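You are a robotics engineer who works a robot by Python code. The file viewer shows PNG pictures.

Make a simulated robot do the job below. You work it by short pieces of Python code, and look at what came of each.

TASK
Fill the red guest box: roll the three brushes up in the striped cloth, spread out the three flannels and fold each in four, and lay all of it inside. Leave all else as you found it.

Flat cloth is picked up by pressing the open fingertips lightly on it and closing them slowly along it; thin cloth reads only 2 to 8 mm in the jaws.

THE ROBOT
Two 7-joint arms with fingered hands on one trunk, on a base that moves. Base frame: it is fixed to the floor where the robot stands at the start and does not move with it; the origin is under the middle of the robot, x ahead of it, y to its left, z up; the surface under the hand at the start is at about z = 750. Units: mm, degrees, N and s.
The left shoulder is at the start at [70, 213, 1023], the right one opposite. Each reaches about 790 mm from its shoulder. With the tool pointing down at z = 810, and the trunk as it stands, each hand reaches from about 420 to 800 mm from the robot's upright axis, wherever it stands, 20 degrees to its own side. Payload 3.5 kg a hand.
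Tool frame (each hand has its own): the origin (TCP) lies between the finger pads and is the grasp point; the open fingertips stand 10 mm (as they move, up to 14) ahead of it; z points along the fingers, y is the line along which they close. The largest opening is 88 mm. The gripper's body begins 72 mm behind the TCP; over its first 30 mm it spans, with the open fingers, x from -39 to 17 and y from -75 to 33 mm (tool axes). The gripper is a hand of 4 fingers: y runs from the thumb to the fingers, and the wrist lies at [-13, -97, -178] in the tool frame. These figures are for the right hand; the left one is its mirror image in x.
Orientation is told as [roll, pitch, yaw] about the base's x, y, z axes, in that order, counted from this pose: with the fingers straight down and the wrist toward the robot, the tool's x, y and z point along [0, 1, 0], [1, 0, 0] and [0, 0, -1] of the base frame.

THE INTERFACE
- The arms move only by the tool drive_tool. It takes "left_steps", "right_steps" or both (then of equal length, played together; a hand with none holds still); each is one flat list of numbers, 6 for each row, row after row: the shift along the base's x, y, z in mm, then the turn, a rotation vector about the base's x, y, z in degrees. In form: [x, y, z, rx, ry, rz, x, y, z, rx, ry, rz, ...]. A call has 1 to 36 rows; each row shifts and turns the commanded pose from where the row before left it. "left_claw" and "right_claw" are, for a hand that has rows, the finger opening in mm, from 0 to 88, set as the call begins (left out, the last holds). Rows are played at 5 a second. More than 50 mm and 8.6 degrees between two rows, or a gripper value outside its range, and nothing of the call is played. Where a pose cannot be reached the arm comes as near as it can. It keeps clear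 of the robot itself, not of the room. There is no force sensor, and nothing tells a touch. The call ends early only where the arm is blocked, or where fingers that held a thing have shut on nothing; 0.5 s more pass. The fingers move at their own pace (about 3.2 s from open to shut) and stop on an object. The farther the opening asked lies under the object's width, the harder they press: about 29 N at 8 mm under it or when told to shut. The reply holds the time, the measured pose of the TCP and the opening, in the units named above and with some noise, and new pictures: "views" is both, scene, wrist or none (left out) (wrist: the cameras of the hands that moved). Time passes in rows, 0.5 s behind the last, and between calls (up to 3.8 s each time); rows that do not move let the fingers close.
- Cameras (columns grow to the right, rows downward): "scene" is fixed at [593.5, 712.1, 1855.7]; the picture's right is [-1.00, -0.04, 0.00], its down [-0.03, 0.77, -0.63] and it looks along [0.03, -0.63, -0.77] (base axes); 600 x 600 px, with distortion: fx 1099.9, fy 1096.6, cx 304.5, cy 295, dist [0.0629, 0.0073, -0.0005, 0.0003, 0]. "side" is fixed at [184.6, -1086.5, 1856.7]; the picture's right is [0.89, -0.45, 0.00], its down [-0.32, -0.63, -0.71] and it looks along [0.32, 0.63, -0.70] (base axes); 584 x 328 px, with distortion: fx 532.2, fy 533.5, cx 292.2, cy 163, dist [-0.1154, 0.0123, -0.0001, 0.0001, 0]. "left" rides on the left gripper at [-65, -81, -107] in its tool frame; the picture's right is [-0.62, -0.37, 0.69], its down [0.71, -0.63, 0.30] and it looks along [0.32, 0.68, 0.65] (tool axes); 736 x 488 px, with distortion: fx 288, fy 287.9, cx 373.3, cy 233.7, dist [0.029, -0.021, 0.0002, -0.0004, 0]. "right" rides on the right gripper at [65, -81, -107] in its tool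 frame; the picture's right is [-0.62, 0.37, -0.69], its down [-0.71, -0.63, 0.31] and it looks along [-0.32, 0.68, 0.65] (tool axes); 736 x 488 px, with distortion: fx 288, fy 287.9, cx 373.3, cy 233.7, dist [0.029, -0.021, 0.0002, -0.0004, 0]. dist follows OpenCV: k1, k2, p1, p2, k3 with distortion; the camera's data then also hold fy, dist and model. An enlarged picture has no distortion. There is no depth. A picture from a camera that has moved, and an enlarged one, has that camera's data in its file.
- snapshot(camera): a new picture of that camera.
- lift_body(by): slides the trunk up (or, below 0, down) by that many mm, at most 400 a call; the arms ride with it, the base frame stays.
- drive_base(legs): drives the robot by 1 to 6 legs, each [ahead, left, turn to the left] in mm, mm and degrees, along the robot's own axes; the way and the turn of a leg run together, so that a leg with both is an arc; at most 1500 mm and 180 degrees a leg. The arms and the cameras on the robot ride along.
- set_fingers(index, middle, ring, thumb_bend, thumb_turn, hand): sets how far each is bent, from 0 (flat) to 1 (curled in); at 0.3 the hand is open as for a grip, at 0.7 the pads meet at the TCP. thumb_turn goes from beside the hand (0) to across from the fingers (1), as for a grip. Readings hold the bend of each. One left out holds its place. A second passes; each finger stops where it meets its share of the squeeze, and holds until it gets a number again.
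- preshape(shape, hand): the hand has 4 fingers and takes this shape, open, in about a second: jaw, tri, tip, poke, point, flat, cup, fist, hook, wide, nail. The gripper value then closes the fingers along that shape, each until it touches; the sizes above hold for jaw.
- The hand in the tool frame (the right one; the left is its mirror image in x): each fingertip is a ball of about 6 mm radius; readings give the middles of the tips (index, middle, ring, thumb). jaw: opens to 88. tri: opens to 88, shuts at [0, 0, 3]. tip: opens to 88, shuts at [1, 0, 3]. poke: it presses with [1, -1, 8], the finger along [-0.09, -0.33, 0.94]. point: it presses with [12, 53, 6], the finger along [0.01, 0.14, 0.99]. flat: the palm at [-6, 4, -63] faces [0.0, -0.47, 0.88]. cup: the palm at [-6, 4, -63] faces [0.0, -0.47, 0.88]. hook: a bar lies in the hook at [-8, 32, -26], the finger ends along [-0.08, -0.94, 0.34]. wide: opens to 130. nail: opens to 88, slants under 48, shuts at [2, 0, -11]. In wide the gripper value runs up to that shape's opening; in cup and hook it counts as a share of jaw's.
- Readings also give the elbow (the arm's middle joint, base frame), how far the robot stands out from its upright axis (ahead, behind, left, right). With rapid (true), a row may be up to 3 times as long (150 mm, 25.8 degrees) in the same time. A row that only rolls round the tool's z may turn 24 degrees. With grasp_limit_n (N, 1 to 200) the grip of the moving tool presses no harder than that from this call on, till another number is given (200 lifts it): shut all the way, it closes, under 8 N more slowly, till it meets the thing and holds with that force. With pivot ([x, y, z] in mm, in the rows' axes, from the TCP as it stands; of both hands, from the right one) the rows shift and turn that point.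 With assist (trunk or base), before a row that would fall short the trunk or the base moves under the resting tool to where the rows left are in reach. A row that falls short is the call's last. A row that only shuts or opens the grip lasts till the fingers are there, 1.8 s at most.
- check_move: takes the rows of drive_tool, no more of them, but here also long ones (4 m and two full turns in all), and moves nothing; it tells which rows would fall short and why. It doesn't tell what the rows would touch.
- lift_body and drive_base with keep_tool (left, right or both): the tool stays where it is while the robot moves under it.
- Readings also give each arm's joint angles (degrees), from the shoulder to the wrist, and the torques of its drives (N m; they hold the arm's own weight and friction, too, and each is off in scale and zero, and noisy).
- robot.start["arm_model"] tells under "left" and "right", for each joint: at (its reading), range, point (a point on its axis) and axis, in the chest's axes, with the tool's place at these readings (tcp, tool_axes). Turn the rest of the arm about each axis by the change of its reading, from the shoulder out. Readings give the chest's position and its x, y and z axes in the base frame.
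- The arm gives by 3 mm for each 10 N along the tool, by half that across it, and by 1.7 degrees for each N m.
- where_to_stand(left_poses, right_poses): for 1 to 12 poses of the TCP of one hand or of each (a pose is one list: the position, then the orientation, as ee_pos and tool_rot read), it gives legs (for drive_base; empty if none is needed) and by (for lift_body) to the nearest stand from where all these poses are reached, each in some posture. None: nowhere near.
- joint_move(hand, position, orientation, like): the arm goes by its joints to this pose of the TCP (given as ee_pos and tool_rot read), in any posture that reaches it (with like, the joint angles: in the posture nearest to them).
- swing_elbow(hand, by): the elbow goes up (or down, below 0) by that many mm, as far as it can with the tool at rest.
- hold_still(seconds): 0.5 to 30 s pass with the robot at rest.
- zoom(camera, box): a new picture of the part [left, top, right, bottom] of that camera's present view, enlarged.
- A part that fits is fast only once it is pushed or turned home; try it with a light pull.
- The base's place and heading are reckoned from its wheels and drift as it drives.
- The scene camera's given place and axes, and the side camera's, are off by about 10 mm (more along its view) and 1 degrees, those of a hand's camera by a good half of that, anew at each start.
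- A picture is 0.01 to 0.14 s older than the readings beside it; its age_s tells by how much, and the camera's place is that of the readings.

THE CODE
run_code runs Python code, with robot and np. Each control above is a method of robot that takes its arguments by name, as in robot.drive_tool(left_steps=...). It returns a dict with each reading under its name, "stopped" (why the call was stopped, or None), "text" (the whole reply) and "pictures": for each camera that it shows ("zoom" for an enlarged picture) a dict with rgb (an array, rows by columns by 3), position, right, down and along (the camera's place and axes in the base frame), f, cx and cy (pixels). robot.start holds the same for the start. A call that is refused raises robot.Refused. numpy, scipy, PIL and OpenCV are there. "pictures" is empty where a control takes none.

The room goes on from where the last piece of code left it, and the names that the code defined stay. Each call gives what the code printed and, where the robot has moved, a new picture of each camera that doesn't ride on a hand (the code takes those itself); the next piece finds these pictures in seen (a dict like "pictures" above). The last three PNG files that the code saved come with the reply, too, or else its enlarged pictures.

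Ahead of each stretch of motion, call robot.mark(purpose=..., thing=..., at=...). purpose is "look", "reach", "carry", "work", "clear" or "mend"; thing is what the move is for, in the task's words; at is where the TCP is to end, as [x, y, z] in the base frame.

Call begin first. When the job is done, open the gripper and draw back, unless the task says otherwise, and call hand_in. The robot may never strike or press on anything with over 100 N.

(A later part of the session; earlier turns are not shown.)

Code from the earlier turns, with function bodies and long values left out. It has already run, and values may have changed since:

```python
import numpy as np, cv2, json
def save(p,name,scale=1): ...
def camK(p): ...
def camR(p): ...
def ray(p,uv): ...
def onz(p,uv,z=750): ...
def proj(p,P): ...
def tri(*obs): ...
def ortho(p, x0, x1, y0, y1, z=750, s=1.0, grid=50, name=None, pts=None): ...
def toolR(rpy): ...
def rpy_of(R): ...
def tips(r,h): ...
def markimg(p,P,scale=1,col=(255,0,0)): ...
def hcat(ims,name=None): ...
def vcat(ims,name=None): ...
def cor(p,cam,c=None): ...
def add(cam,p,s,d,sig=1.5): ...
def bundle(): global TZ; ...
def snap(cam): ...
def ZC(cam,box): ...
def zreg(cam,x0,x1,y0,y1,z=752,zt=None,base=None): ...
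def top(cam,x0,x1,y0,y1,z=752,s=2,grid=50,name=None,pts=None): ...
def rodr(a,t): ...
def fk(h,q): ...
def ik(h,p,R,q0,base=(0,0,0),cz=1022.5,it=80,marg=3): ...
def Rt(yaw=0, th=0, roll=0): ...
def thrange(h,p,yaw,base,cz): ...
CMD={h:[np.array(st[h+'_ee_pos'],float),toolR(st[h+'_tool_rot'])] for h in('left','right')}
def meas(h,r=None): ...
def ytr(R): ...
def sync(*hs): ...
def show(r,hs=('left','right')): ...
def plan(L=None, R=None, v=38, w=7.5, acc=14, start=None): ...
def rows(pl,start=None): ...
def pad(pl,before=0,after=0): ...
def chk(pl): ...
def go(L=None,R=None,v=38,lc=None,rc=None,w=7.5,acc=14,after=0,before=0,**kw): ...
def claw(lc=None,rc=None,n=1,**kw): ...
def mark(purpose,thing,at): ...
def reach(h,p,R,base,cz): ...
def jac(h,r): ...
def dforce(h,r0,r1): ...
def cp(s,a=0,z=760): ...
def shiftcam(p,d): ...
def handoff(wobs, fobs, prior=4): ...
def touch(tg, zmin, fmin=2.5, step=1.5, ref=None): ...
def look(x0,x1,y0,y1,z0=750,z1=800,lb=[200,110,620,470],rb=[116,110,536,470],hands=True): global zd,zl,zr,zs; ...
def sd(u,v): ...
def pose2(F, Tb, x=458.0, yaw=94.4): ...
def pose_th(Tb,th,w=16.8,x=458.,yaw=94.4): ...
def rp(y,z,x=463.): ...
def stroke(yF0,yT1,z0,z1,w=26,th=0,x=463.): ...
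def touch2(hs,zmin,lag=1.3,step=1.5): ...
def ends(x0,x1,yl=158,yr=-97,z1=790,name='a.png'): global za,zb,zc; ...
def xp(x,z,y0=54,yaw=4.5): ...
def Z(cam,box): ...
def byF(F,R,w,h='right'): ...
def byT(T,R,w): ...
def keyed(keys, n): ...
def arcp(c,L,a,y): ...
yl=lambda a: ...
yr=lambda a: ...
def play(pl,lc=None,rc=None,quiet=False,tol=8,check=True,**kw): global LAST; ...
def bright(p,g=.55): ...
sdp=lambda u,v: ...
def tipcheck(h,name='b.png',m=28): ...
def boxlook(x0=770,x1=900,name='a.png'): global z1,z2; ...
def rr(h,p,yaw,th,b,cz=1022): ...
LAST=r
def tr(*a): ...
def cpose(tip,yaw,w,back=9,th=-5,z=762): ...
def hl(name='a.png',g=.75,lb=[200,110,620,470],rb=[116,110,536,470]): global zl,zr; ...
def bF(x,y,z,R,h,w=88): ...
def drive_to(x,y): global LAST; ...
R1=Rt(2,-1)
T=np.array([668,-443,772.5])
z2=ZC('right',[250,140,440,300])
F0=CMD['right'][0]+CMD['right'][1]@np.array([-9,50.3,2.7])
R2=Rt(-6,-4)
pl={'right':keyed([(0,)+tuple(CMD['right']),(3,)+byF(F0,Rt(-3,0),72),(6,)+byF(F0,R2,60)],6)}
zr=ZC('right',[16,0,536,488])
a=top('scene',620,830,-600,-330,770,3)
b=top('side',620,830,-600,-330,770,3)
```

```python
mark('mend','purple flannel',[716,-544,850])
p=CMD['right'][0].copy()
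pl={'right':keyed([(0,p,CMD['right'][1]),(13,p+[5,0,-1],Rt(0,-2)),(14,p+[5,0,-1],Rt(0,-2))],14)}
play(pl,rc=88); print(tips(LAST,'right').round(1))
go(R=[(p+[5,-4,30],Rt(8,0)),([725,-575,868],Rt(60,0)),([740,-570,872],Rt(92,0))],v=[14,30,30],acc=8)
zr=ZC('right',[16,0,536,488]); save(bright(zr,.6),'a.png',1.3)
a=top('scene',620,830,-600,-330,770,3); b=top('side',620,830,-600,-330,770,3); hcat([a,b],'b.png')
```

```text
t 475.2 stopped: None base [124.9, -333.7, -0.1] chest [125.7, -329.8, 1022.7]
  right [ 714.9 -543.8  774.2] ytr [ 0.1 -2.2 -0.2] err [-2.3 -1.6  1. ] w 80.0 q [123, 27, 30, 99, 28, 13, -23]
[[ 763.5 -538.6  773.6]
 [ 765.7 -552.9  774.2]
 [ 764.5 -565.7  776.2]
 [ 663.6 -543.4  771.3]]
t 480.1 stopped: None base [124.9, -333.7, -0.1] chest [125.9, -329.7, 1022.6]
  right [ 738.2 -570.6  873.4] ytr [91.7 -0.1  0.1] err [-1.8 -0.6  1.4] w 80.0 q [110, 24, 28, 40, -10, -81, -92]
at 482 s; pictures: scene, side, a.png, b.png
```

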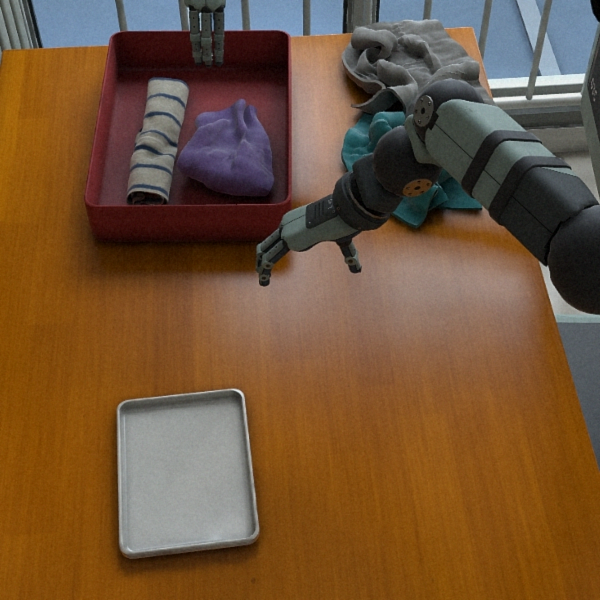

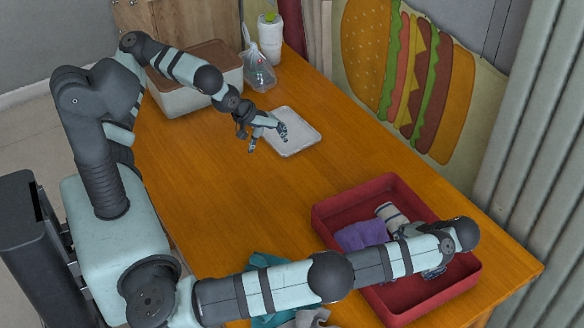

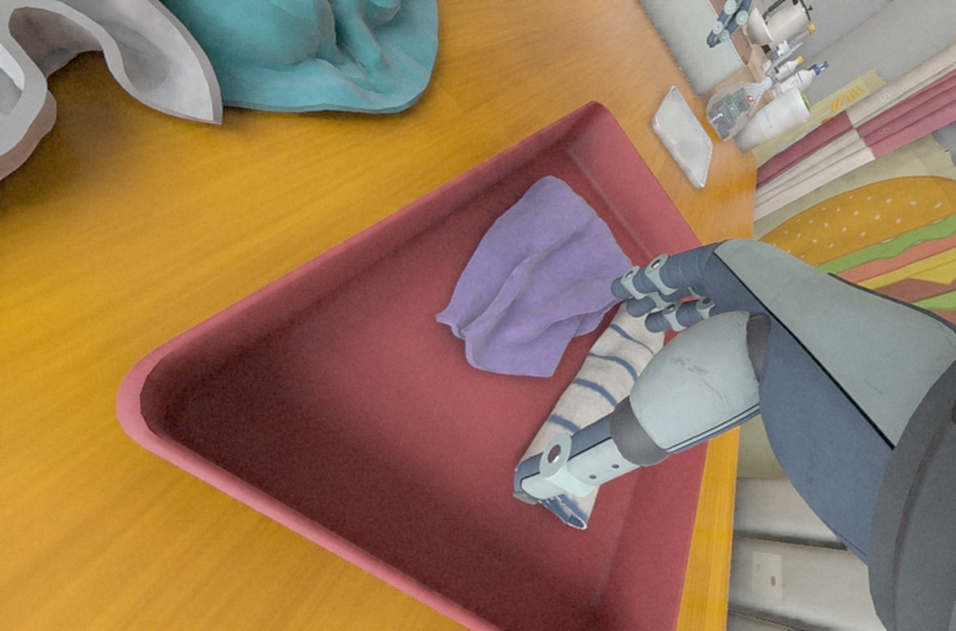

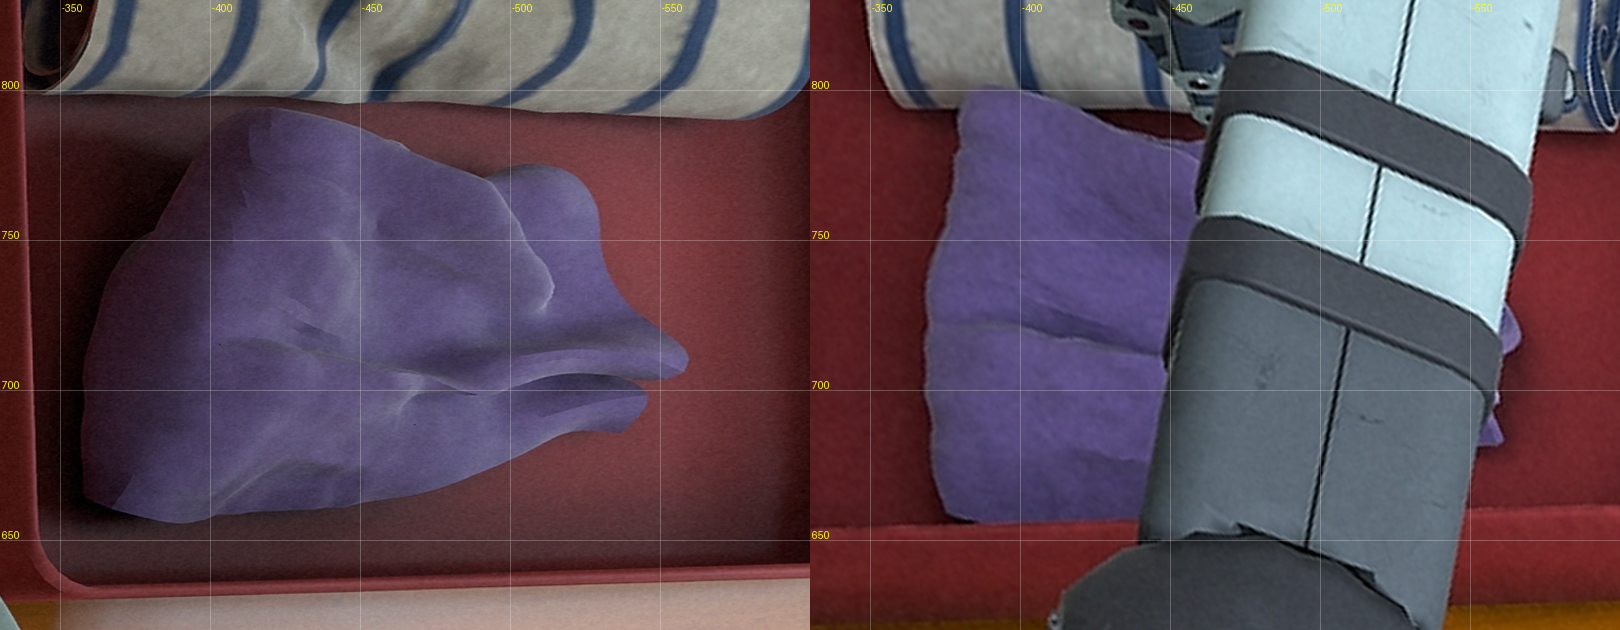

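```python
z2=ZC('right',[235,90,375,220]); save(bright(z2,.55),'a.png',1.6)
z1=zreg('scene',640,800,-570,-340,750,800); save(bright(z1,.55),'b.png',1.5)
```

```text
at 485 s; pictures: a.png, b.png
```

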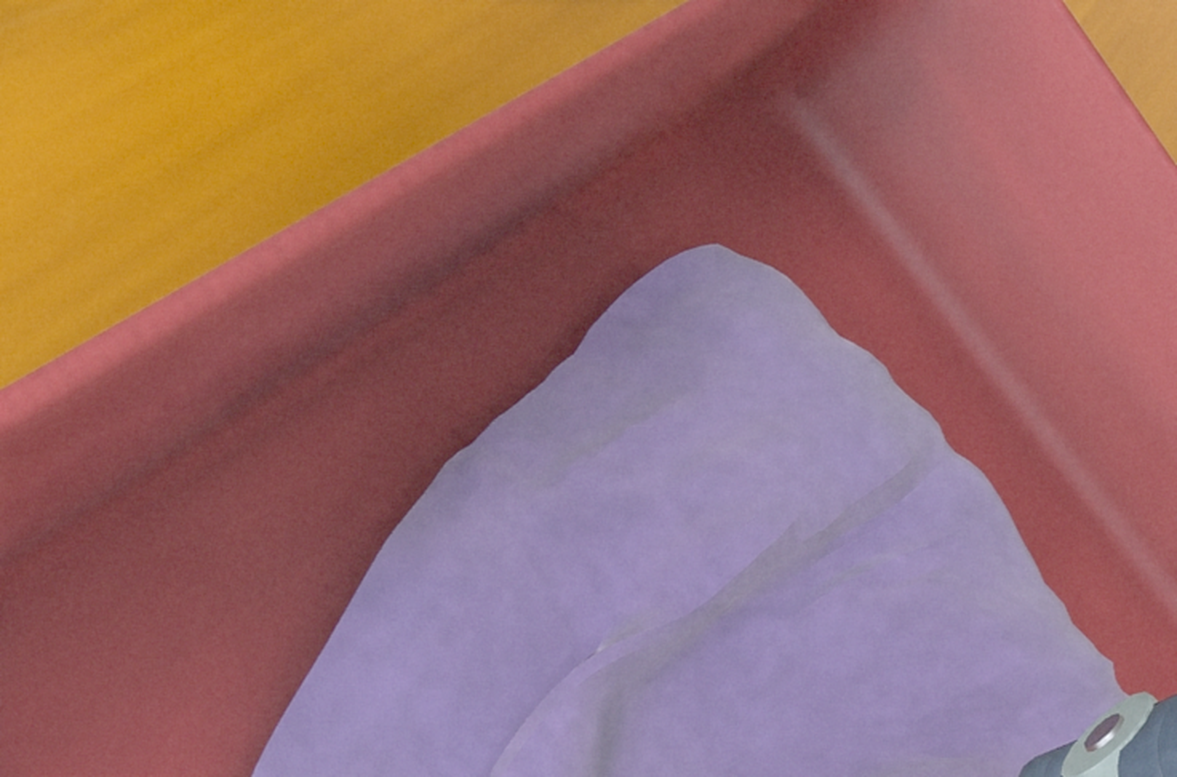

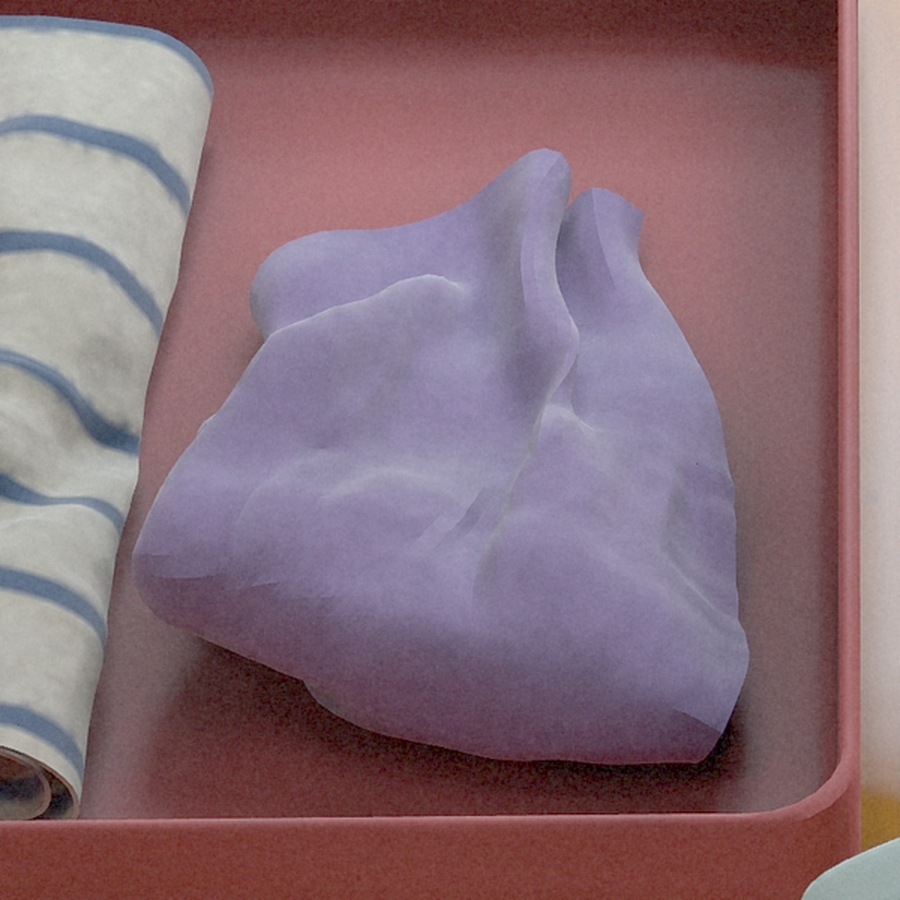

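```python
z2=ZC('right',[235,205,345,290]); save(bright(z2,.55),'a.png',1.6)
print(z2['rgb'].shape)
```

```text
(486, 736, 3)
at 487 s; pictures: a.png
```

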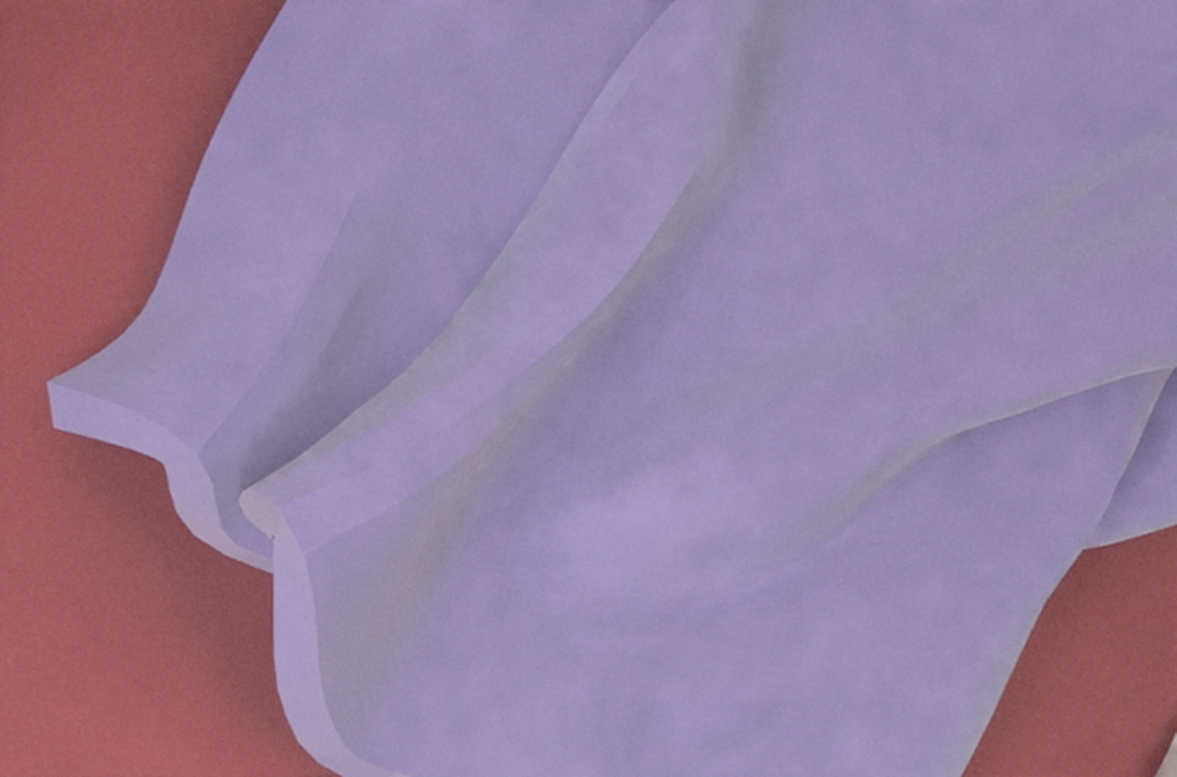

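```python
print('corner',tr((z2,np.array([50,385])/1.6),(z1,np.array([643,211])/1.5)))
print('ridge1',tr((z2,np.array([195,452])/1.6),(z1,np.array([593,189])/1.5)))
print('ridge2',tr((z2,np.array([250,490])/1.6),(z1,np.array([550,150])/1.5)))
zd=zreg('side',660,730,-580,-520,750,790); save(bright(zd,.6),'a.png',1.5)
tipcheck('right')
```

```text
corner (array([ 684.2, -548.6,  760.3]), [2.3, 2.3])
ridge1 (array([ 695.8, -547.7,  767.5]), [2.2, 2.2])
ridge2 (array([ 703.1, -551. ,  776. ]), [4.9, 4.9])
at 491 s; pictures: a.png, b.png
```

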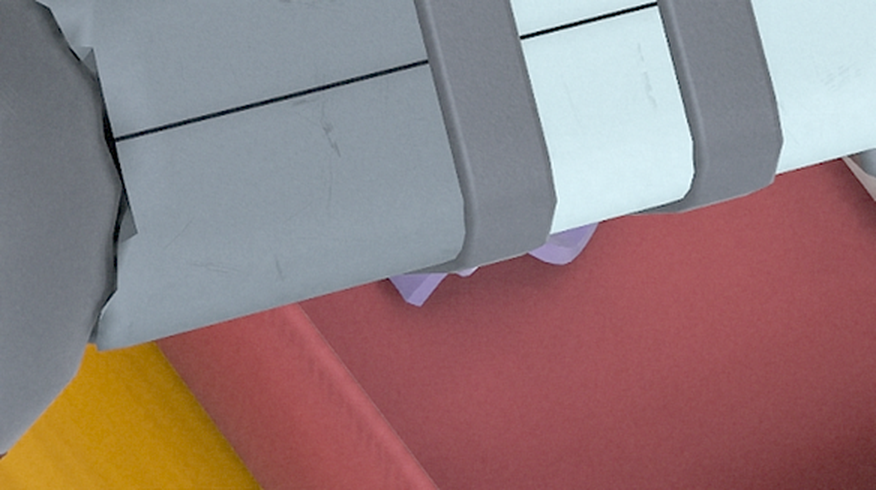

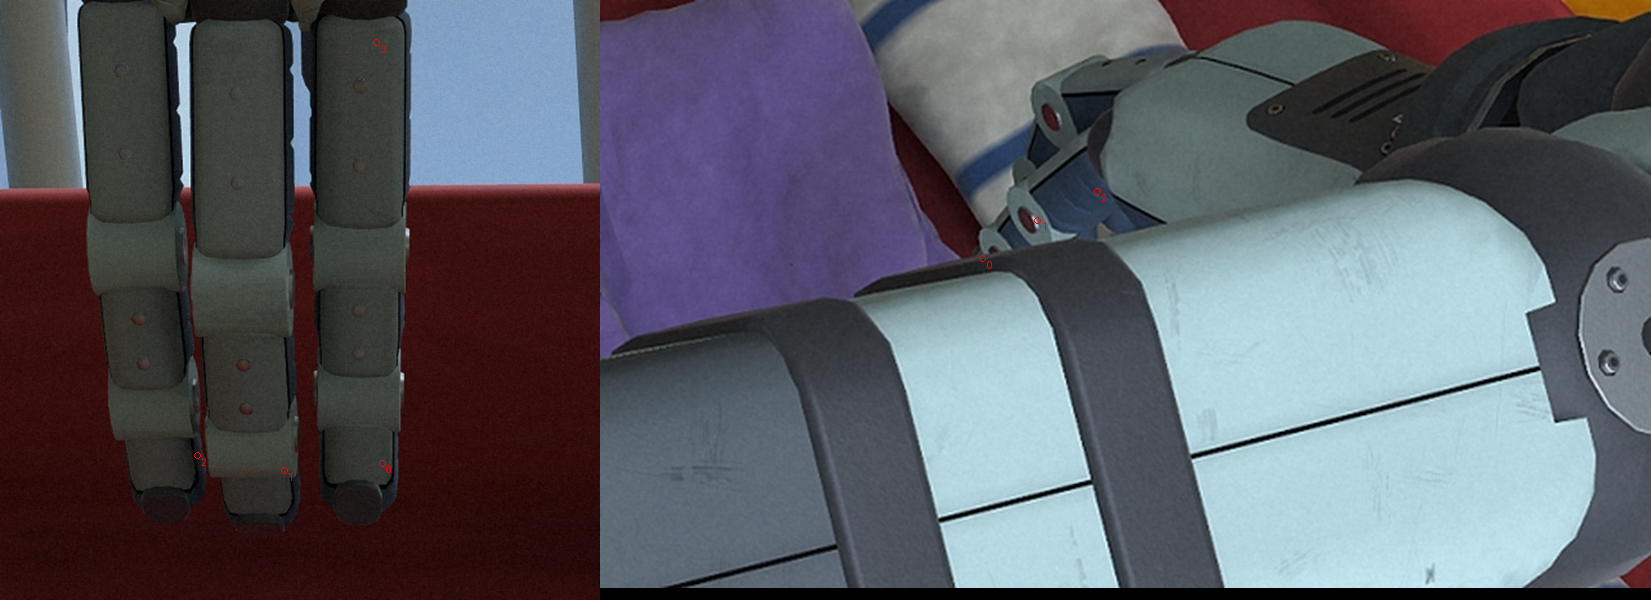

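```python
b=(125,-334,0)
print([rr('right',p,y,t,b) for p,y,t in (([690,-520,1000],0,0),([680,-480,1170],0,0),([680,-480,1170],0,-20),([620,-400,1170],0,-10),([620,-400,1170],0,-30))])
mark('mend','purple flannel',[699,-535,766])
RC=Rt(2,-6)
go(R=[([712,-555,835],Rt(40,-3)),([699,-535,790],RC)],v=30,rc=46,acc=8)
zr=ZC('right',[236,150,476,370]); save(bright(zr,.6),'a.png',1.5); print(tips(LAST,'right').round(1))
```

```text
[0.0, 0.0, 0.0, 0.0, 0.0]
t 495.2 stopped: None base [124.9, -333.7, -0.1] chest [125.6, -329.5, 1023.2]
  right [ 697.2 -535.8  791.4] ytr [ 2.2 -6.1  0. ] err [-1.8 -0.8  1.4] w 45.8 q [127, 30, 30, 107, 28, 20, -24]
[[ 724.6 -529.2  791.9]
 [ 726.6 -543.1  791.9]
 [ 727.4 -558.2  793.4]
 [ 666.8 -536.9  785.5]]
at 495 s; pictures: scene, side, a.png
```

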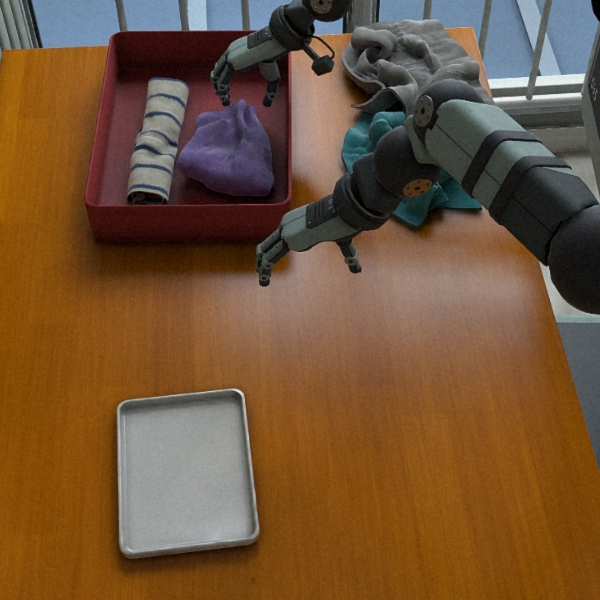

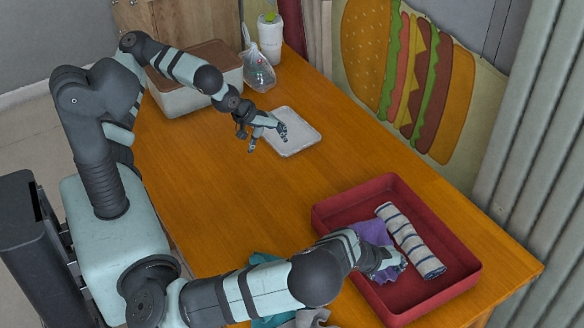

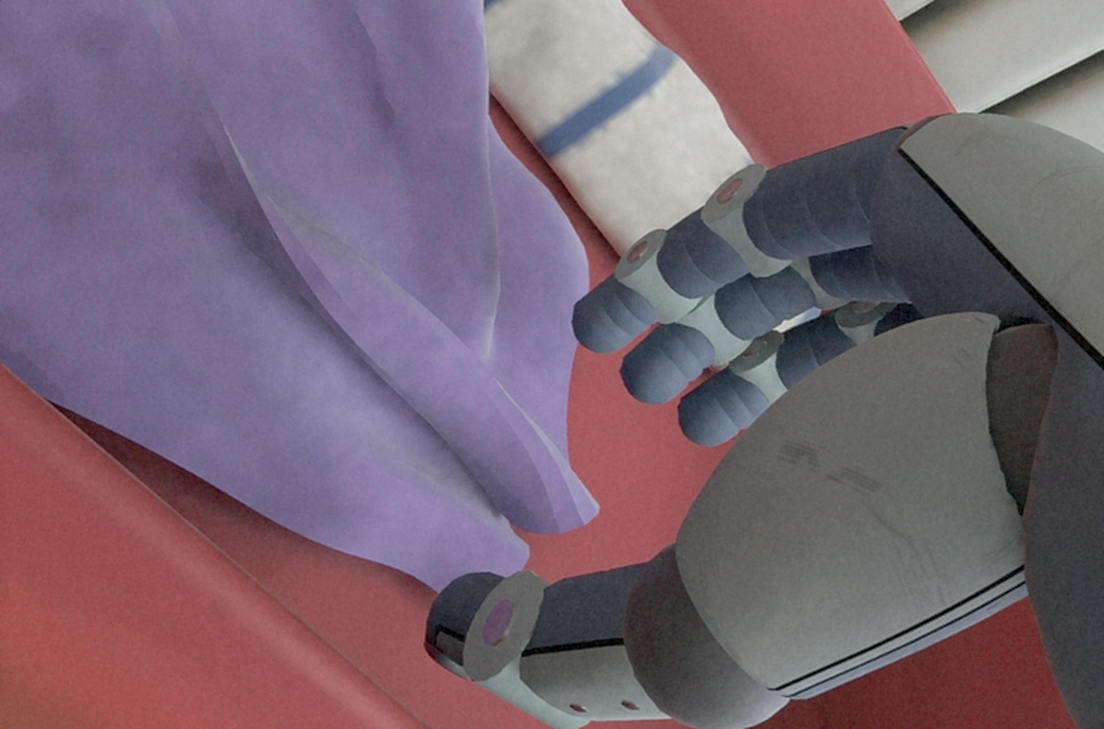

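```python
print(onz(zr,np.array([590,510])/1.5,775).round(1),onz(zr,np.array([527,555])/1.5,767).round(1),onz(zr,np.array([350,555])/1.5,760).round(1),onz(zr,np.array([568,420])/1.5,758).round(1))
go(R=[([701,-535,765],RC)],v=10,acc=6); print(tips(LAST,'right').round(1))
r=claw(rc=0,n=10,grasp_limit_n=12); print(r['right_fingertips'])
go(R=[([701,-533,815],Rt(2,-3))],v=14,acc=6); print(LAST['right_fingertips'])
zr=ZC('right',[136,100,476,420]); save(bright(zr,.6),'a.png',1.5)
z1=zreg('scene',640,800,-570,-340,750,820); save(bright(z1,.55),'b.png',1.2)
```

```text
[ 707.8 -554.   775. ] [ 696.9 -550.8  767. ] [ 677.7 -525.3  760. ] [ 736.5 -550.9  758. ]
t 496.7 stopped: None base [124.9, -333.7, -0.1] chest [125.5, -329.5, 1023.2]
  right [ 699.7 -536.3  766.3] ytr [ 2.2 -6.1  0. ] err [-1.3 -1.3  1.3] w 45.8 q [123, 30, 30, 105, 25, 22, -25]
[[ 727.1 -529.7  766.8]
 [ 729.1 -543.6  766.8]
 [ 729.9 -558.7  768.3]
 [ 669.3 -537.4  760.4]]
t 500.8 stopped: None base [124.9, -333.7, -0.1] chest [125.5, -329.3, 1023.2]
  right [ 699.6 -535.1  767.1] ytr [ 2.2 -6.2 -0. ] err [-1.4 -0.1  2.1] w 0.0 q [123, 30, 30, 106, 25, 22, -25]
[[1.7, 6.5, 3.9], [-9.0, 6.2, 3.9], [-23.3, -0.7, 0.8], [-1.9, -13.5, 2.8]]
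t 502.4 stopped: None base [124.8, -333.7, -0.1] chest [125.6, -329.4, 1022.2]
  right [ 699.3 -533.9  816.6] ytr [ 2.  -3.2  0. ] err [-1.7 -0.9  1.6] w 0.0 q [130, 30, 32, 105, 32, 12, -23]
[[1.7, 6.5, 3.9], [-9.0, 6.2, 3.9], [-23.3, -0.7, 0.8], [-1.9, -13.5, 2.8]]
at 502 s; pictures: scene, side, a.png, b.png
```

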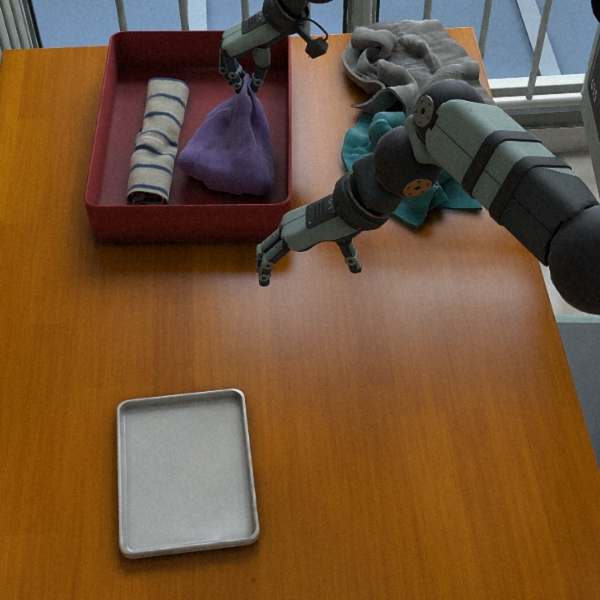

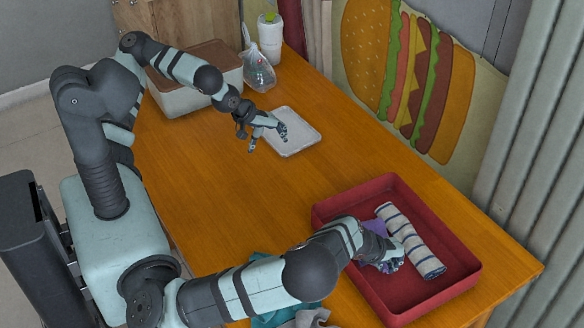

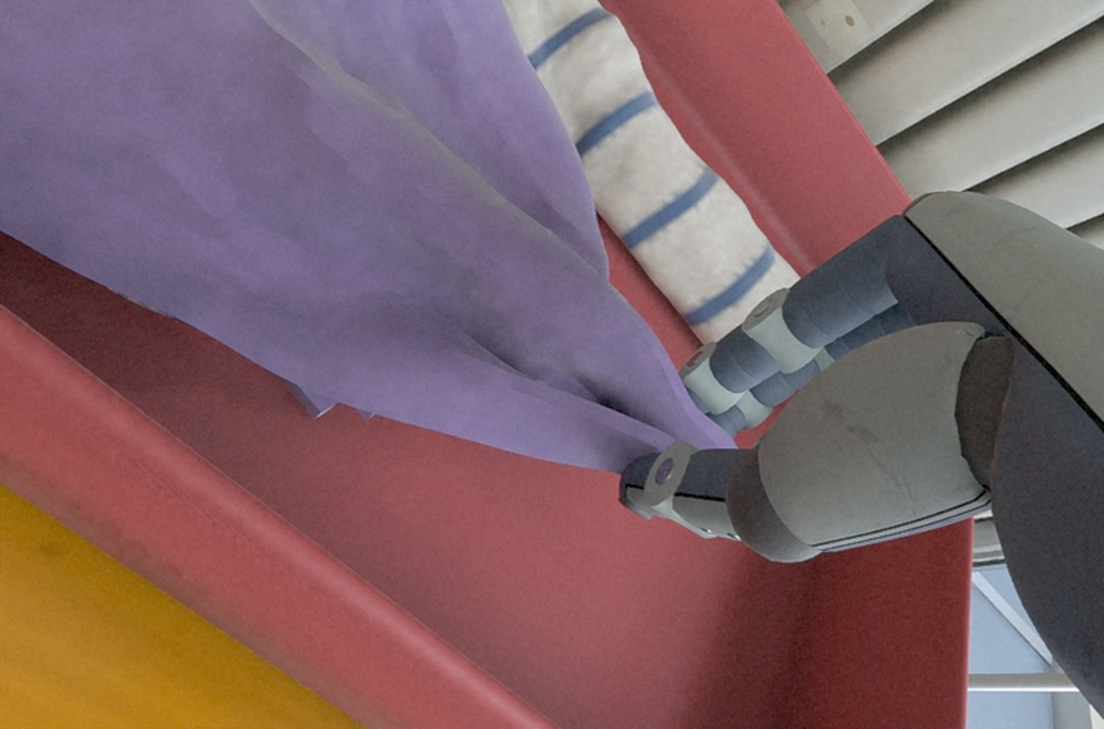

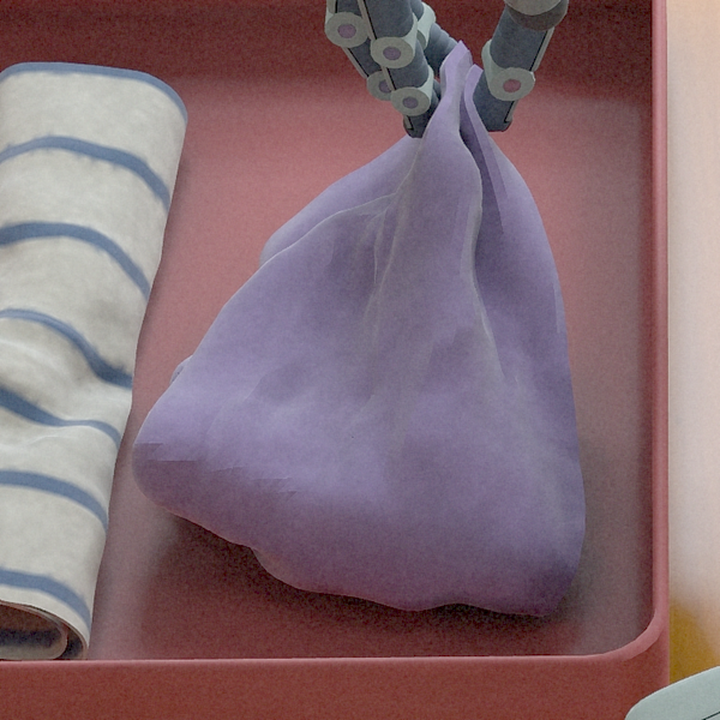

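```python
mark('mend','purple flannel',[470,-270,1165])
go(R=[([705,-470,960],Rt(2,0)),([700,-430,1100],Rt(0,0)),([650,-400,1170],Rt(0,-5))],v=[24,28,24],acc=7)
r=drive_to(-55,-190)
print(LAST['right_fingertips'])
zs=zreg('scene',380,560,-340,-170,780,1000); zd=zreg('side',380,560,-340,-170,780,1150); zl=snap('left')
hcat([bright(zs,.65),bright(zd,.65)],'a.png'); save(bright(zl,.7),'b.png',1)
```

```text
t 507.5 stopped: None base [124.9, -333.7, -0.1] chest [125.1, -328.7, 1022.2]
  right [ 648.9 -400.9 1170.5] ytr [ 0.1 -5.  -0.1] err [-1.1 -0.9  0.5] w 0.0 q [163, 3, 46, 74, 57, -41, -20]
t 510.1 stopped: None base [-58.0, -184.9, -0.3] chest [-55.7, -184.1, 1022.2]
  left [420.2  33.6 899.9] ytr [-0.3 -0.1 -0.2] err [0. 0. 0.] w 82.4 q [133, 52, 65, 124, 70, 9, -19]
  right [ 467.2 -257.8 1170.8] ytr [-0.1 -5.  -0.1] err [0. 0. 0.] w 0.0 q [163, 4, 46, 74, 57, -41, -20]
[[1.7, 6.5, 3.9], [-9.5, 6.1, 5.0], [-23.3, -0.7, 0.8], [-1.9, -13.5, 2.8]]
at 512 s; pictures: scene, side, a.png, b.png
```

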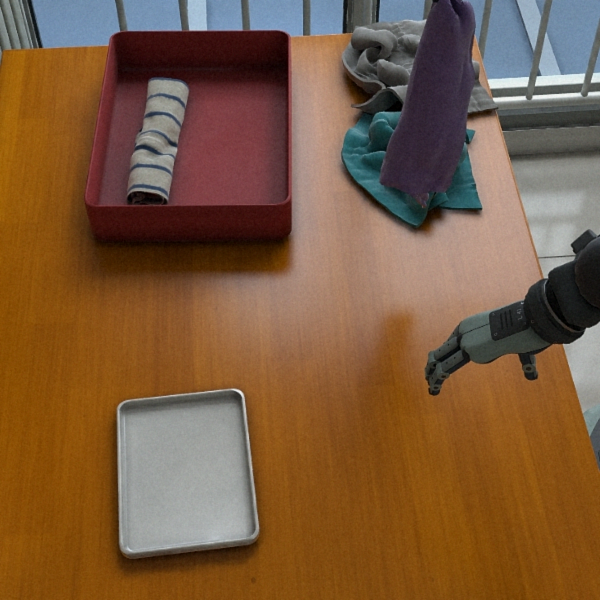

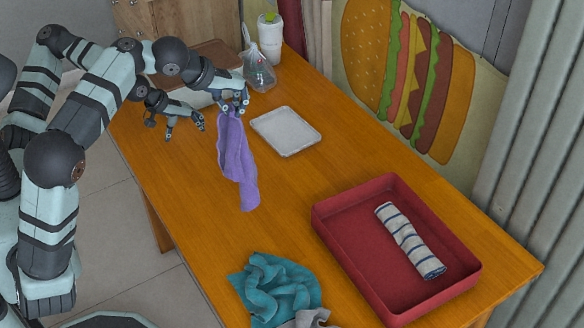

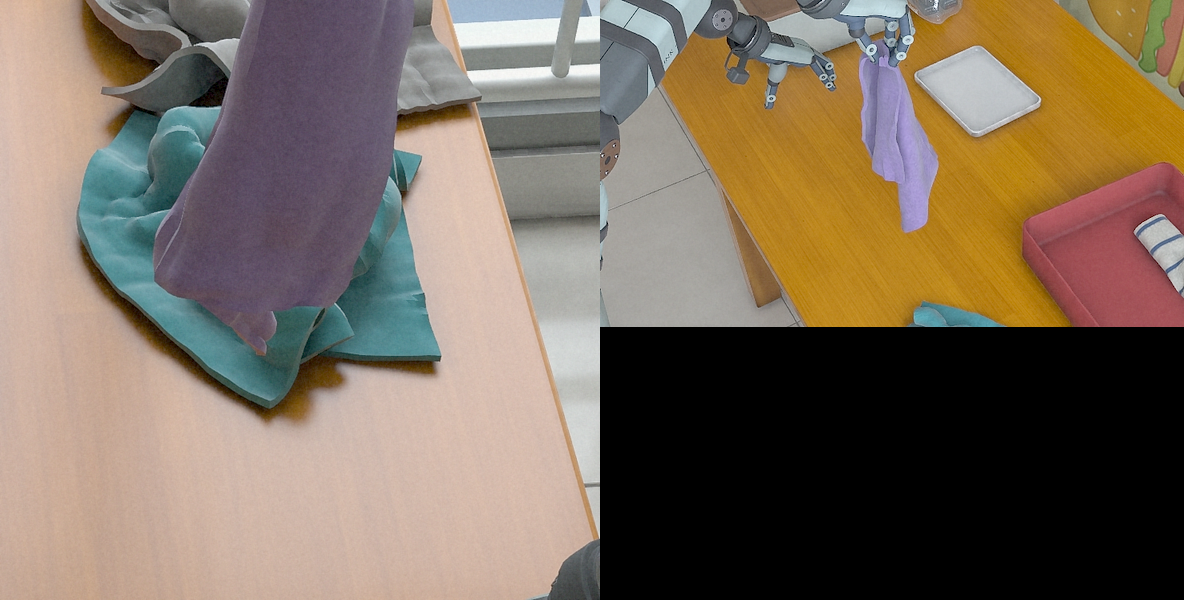

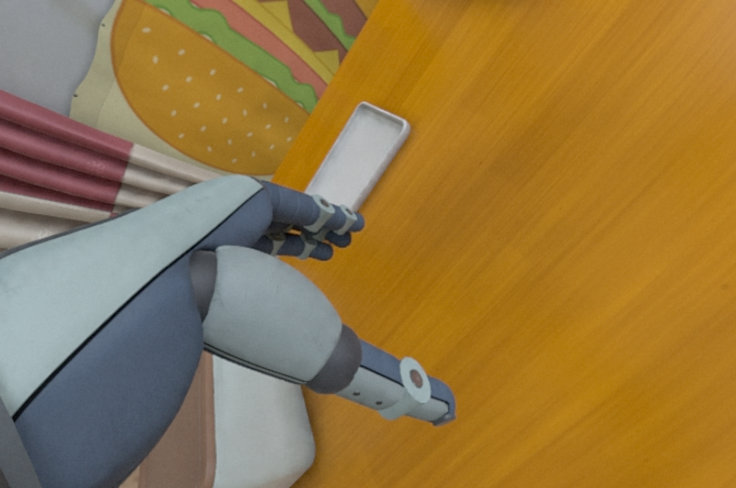

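```python
zd=ZC('side',[190,105,290,220]); zd2=ZC('side',[205,150,275,215]); save(bright(zd,.6),'a.png',2)
zs=ZC('scene',[360,60,500,220]); save(bright(zs,.55),'b.png',1.5)
zr=ZC('right',[200,200,480,440]); save(bright(zr,.6),'c.png',1.5)
```

```text
at 516 s; pictures: a.png, b.png, c.png
```

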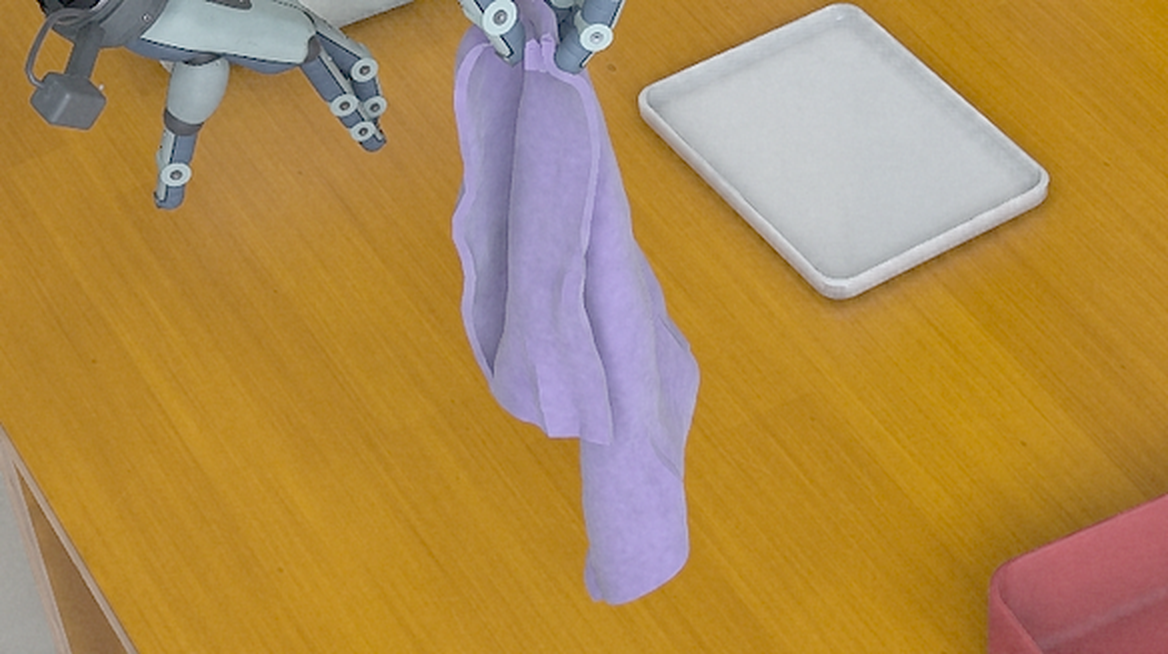

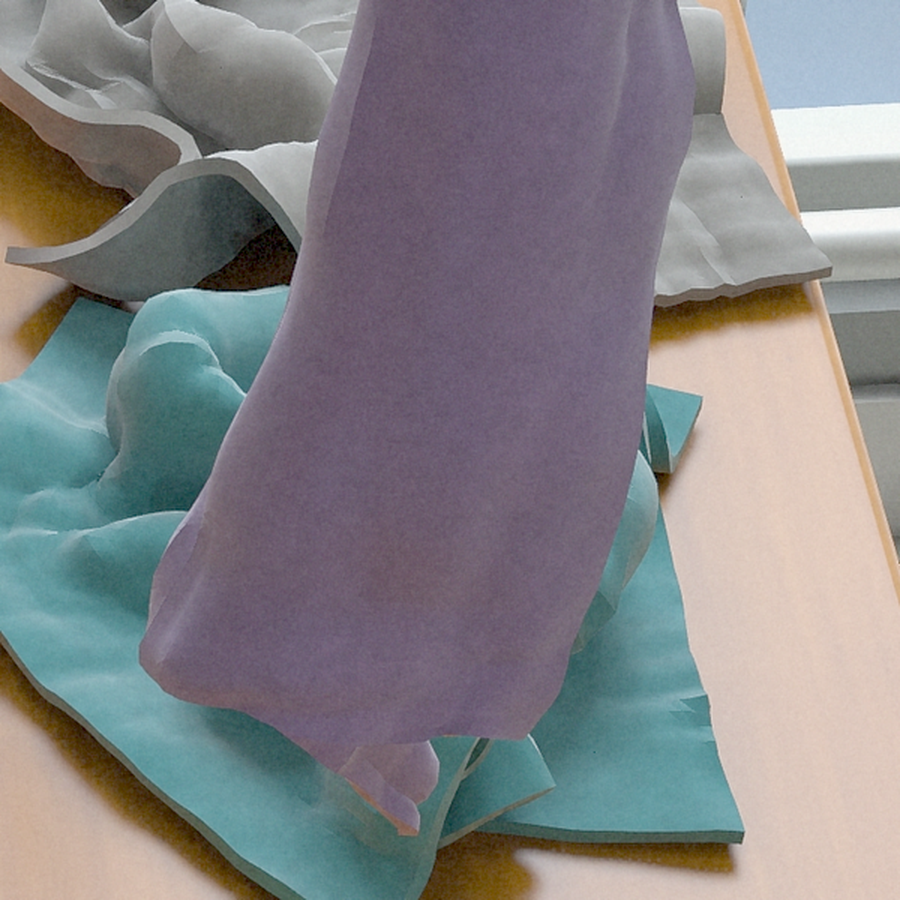

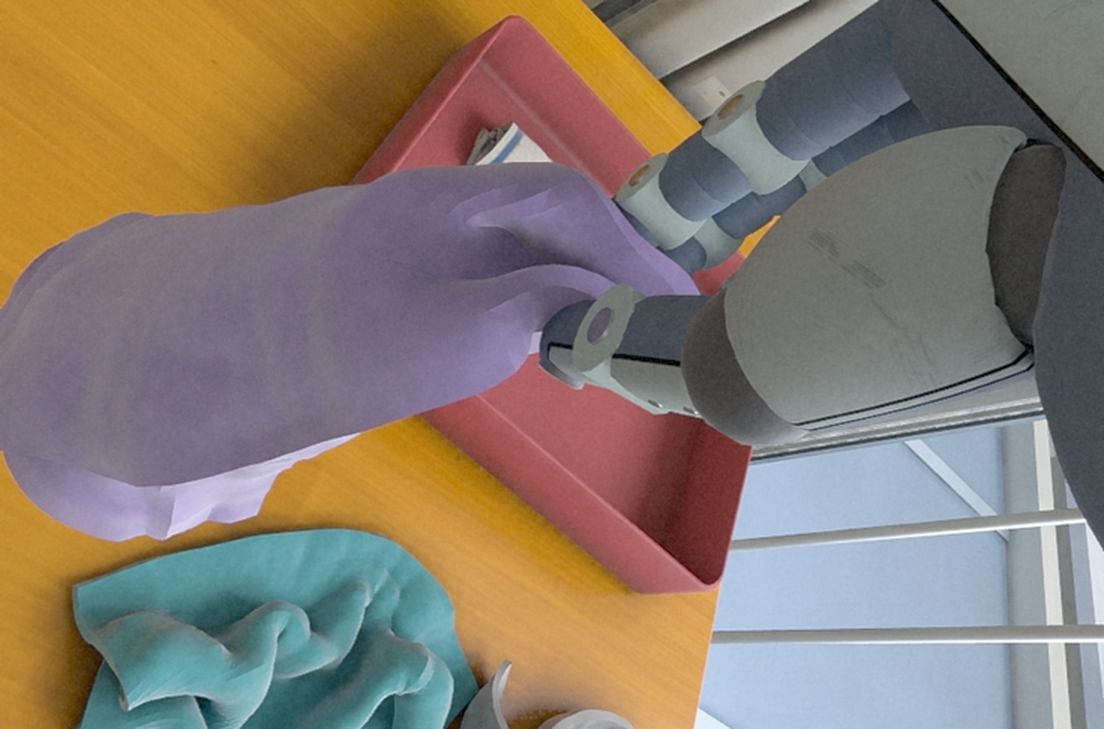

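```python
print('B',tr((zd,np.array([610,443])/2),(zr,np.array([258,515])/1.5)))
print('A?',tr((zd,np.array([590,597])/2),(zs,np.array([412,834])/1.5)))
print('D?',tr((zd,np.array([495,378])/2),(zs,np.array([530,737])/1.5)), tr((zr,np.array([160,485])/1.5),(zs,np.array([530,737])/1.5)))
print('far lobe',tr((zd,np.array([698,375])/2),(zs,np.array([145,660])/1.5)))
zr2=ZC('right',[130,260,330,400]); save(bright(zr2,.55),'c.png',1.6)
save(bright(zd2,.55),'a.png',2)
zs2=ZC('scene',[395,160,465,220]); save(bright(zs2,.5),'b.png',1.3)
```

```text
B (array([ 461.9, -293.8,  981.6]), [0.1, 0.1])
A? (array([ 459.8, -258.1,  851.9]), [1.7, 1.7])
D? (array([ 446.7, -199.7,  941.7]), [0.7, 0.7]) (array([ 457.2, -273.7,  887.2]), [24.1, 24.1])
far lobe (array([ 526.4, -230. ,  933. ]), [0.8, 0.8])
at 516 s; pictures: c.png, a.png, b.png
```

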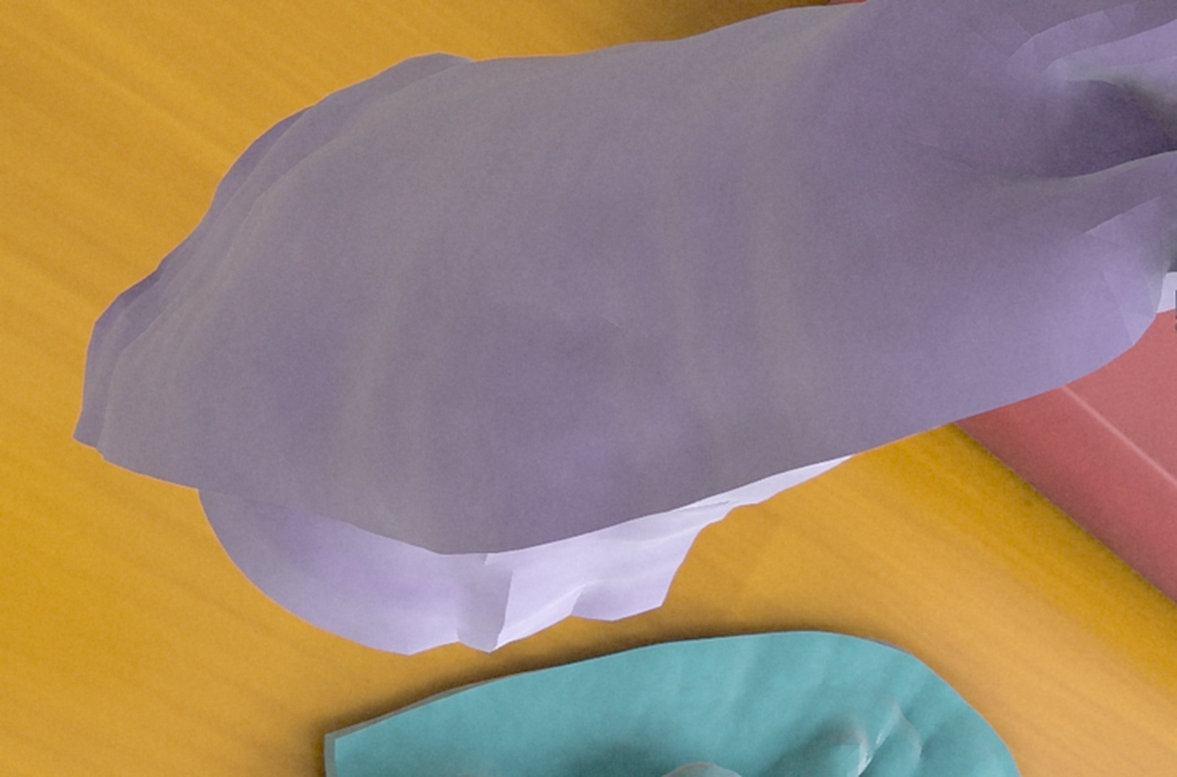

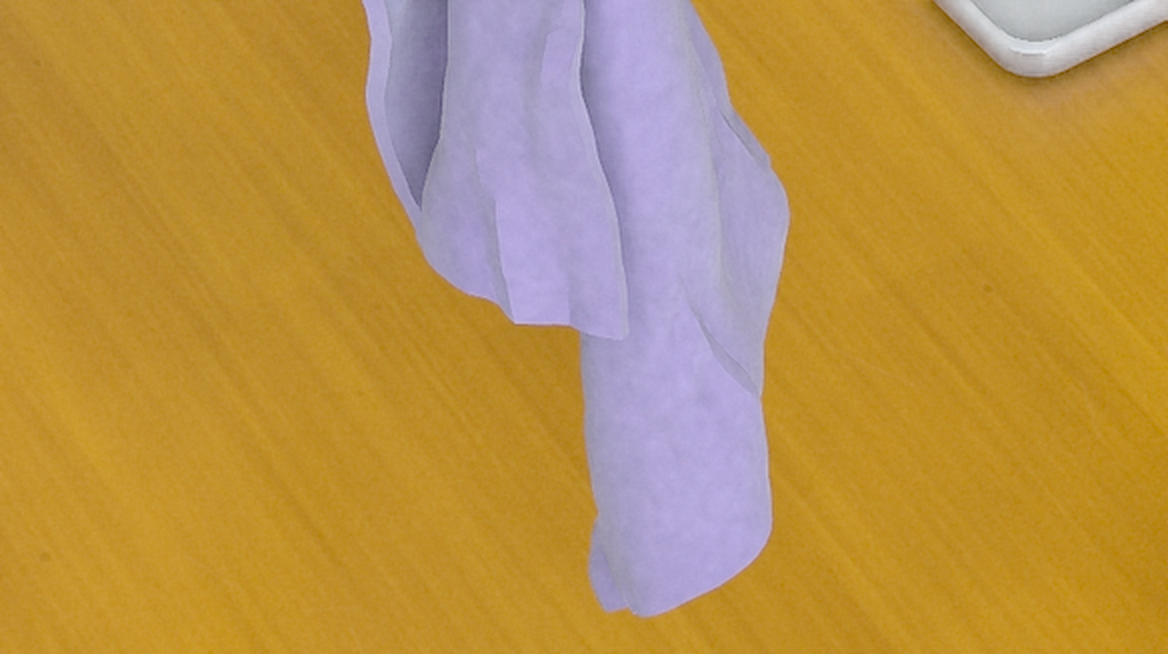

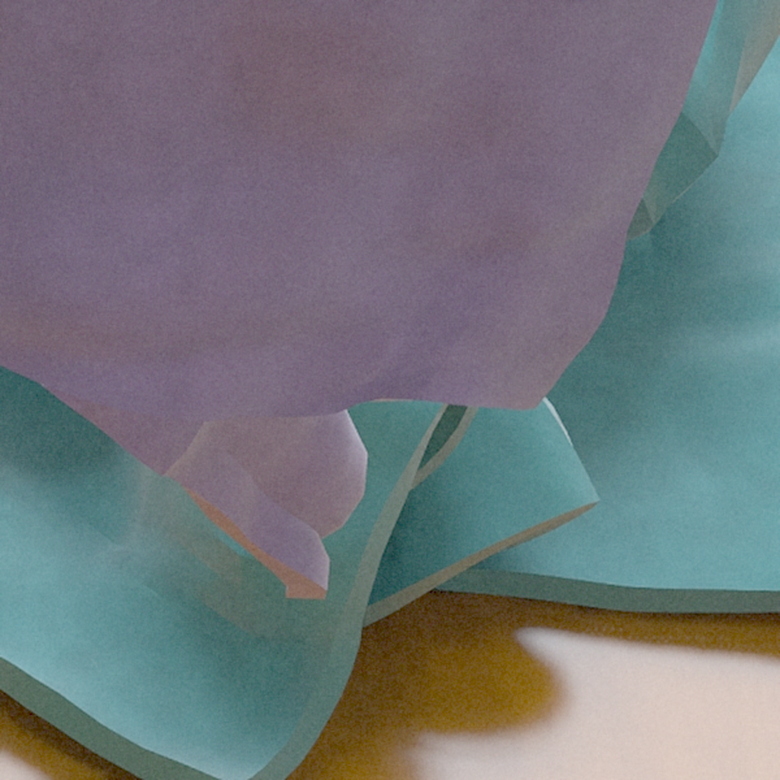

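```python
RG=Rt(20,0,-55)
Dg=np.array([507,-200,917.])
pre=Dg-RG[:,2]*95
print(pre)
mark('mend','purple flannel',Dg)
go(L=[(pre,RG)],R=[([470,-245,1130],Rt(-50,-3))],v=26,lc=50,acc=7,after=3)
zl=snap('left'); save(bright(zl,.65),'a.png',1.5)
zs=zreg('scene',420,580,-280,-120,820,1020); zd=zreg('side',420,580,-280,-120,820,1020); hcat([bright(zs,.6),bright(zd,.6)],'b.png')
```

```text
[ 480.38418254 -126.87364252  971.48976145]
right hand would fall short: row 8, 9, 10 (row 8: the arm would meet the robot's body; short by 4.0 mm and 5.0 degrees; the last pose is in reach with the trunk moved by 150.0 mm; with assist the robot looks for a place from which the rows are in reach)
left fingertips at the last pose, as now bent (base frame): [[528.0, -114.0, 975.0], [526.0, -108.0, 962.0], [524.0, -97.0, 953.0], [432.0, -145.0, 971.0]]
right fingertips at the last pose, as now bent (base frame): [[475.0, -248.0, 1127.0], [466.0, -255.0, 1126.0], [452.0, -259.0, 1130.0], [459.0, -236.0, 1127.0]]
Traceback (most recent call last):
  File "code196", line 6, in <module>
    go(L=[(pre,RG)],R=[([470,-245,1130],Rt(-50,-3))],v=26,lc=50,acc=7,after=3)
    ~~^^^^^^^^^^^^^^^^^^^^^^^^^^^^^^^^^^^^^^^^^^^^^^^^^^^^^^^^^^^^^^^^^^^^^^^^
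  File "code10", line 59, in go
    def go(L=None,R=None,v=38,lc=None,rc=None,w=7.5,acc=14,after=0,before=0,**kw): return play(pad(plan(L,R,v,w,acc),before,after),lc,rc,**kw)
                                                                                          ~~~~^^^^^^^^^^^^^^^^^^^^^^^^^^^^^^^^^^^^^^^^^^^^^^^^
  File "code120", line 9, in play
    if not t.startswith('every row'): print(t); raise RuntimeError('not in reach; nothing played of this part')
                                                ^^^^^^^^^^^^^^^^^^^^^^^^^^^^^^^^^^^^^^^^^^^^^^^^^^^^^^^^^^^^^^^
RuntimeError: not in reach; nothing played of this part
at 516 s; pictures: scene, side
```

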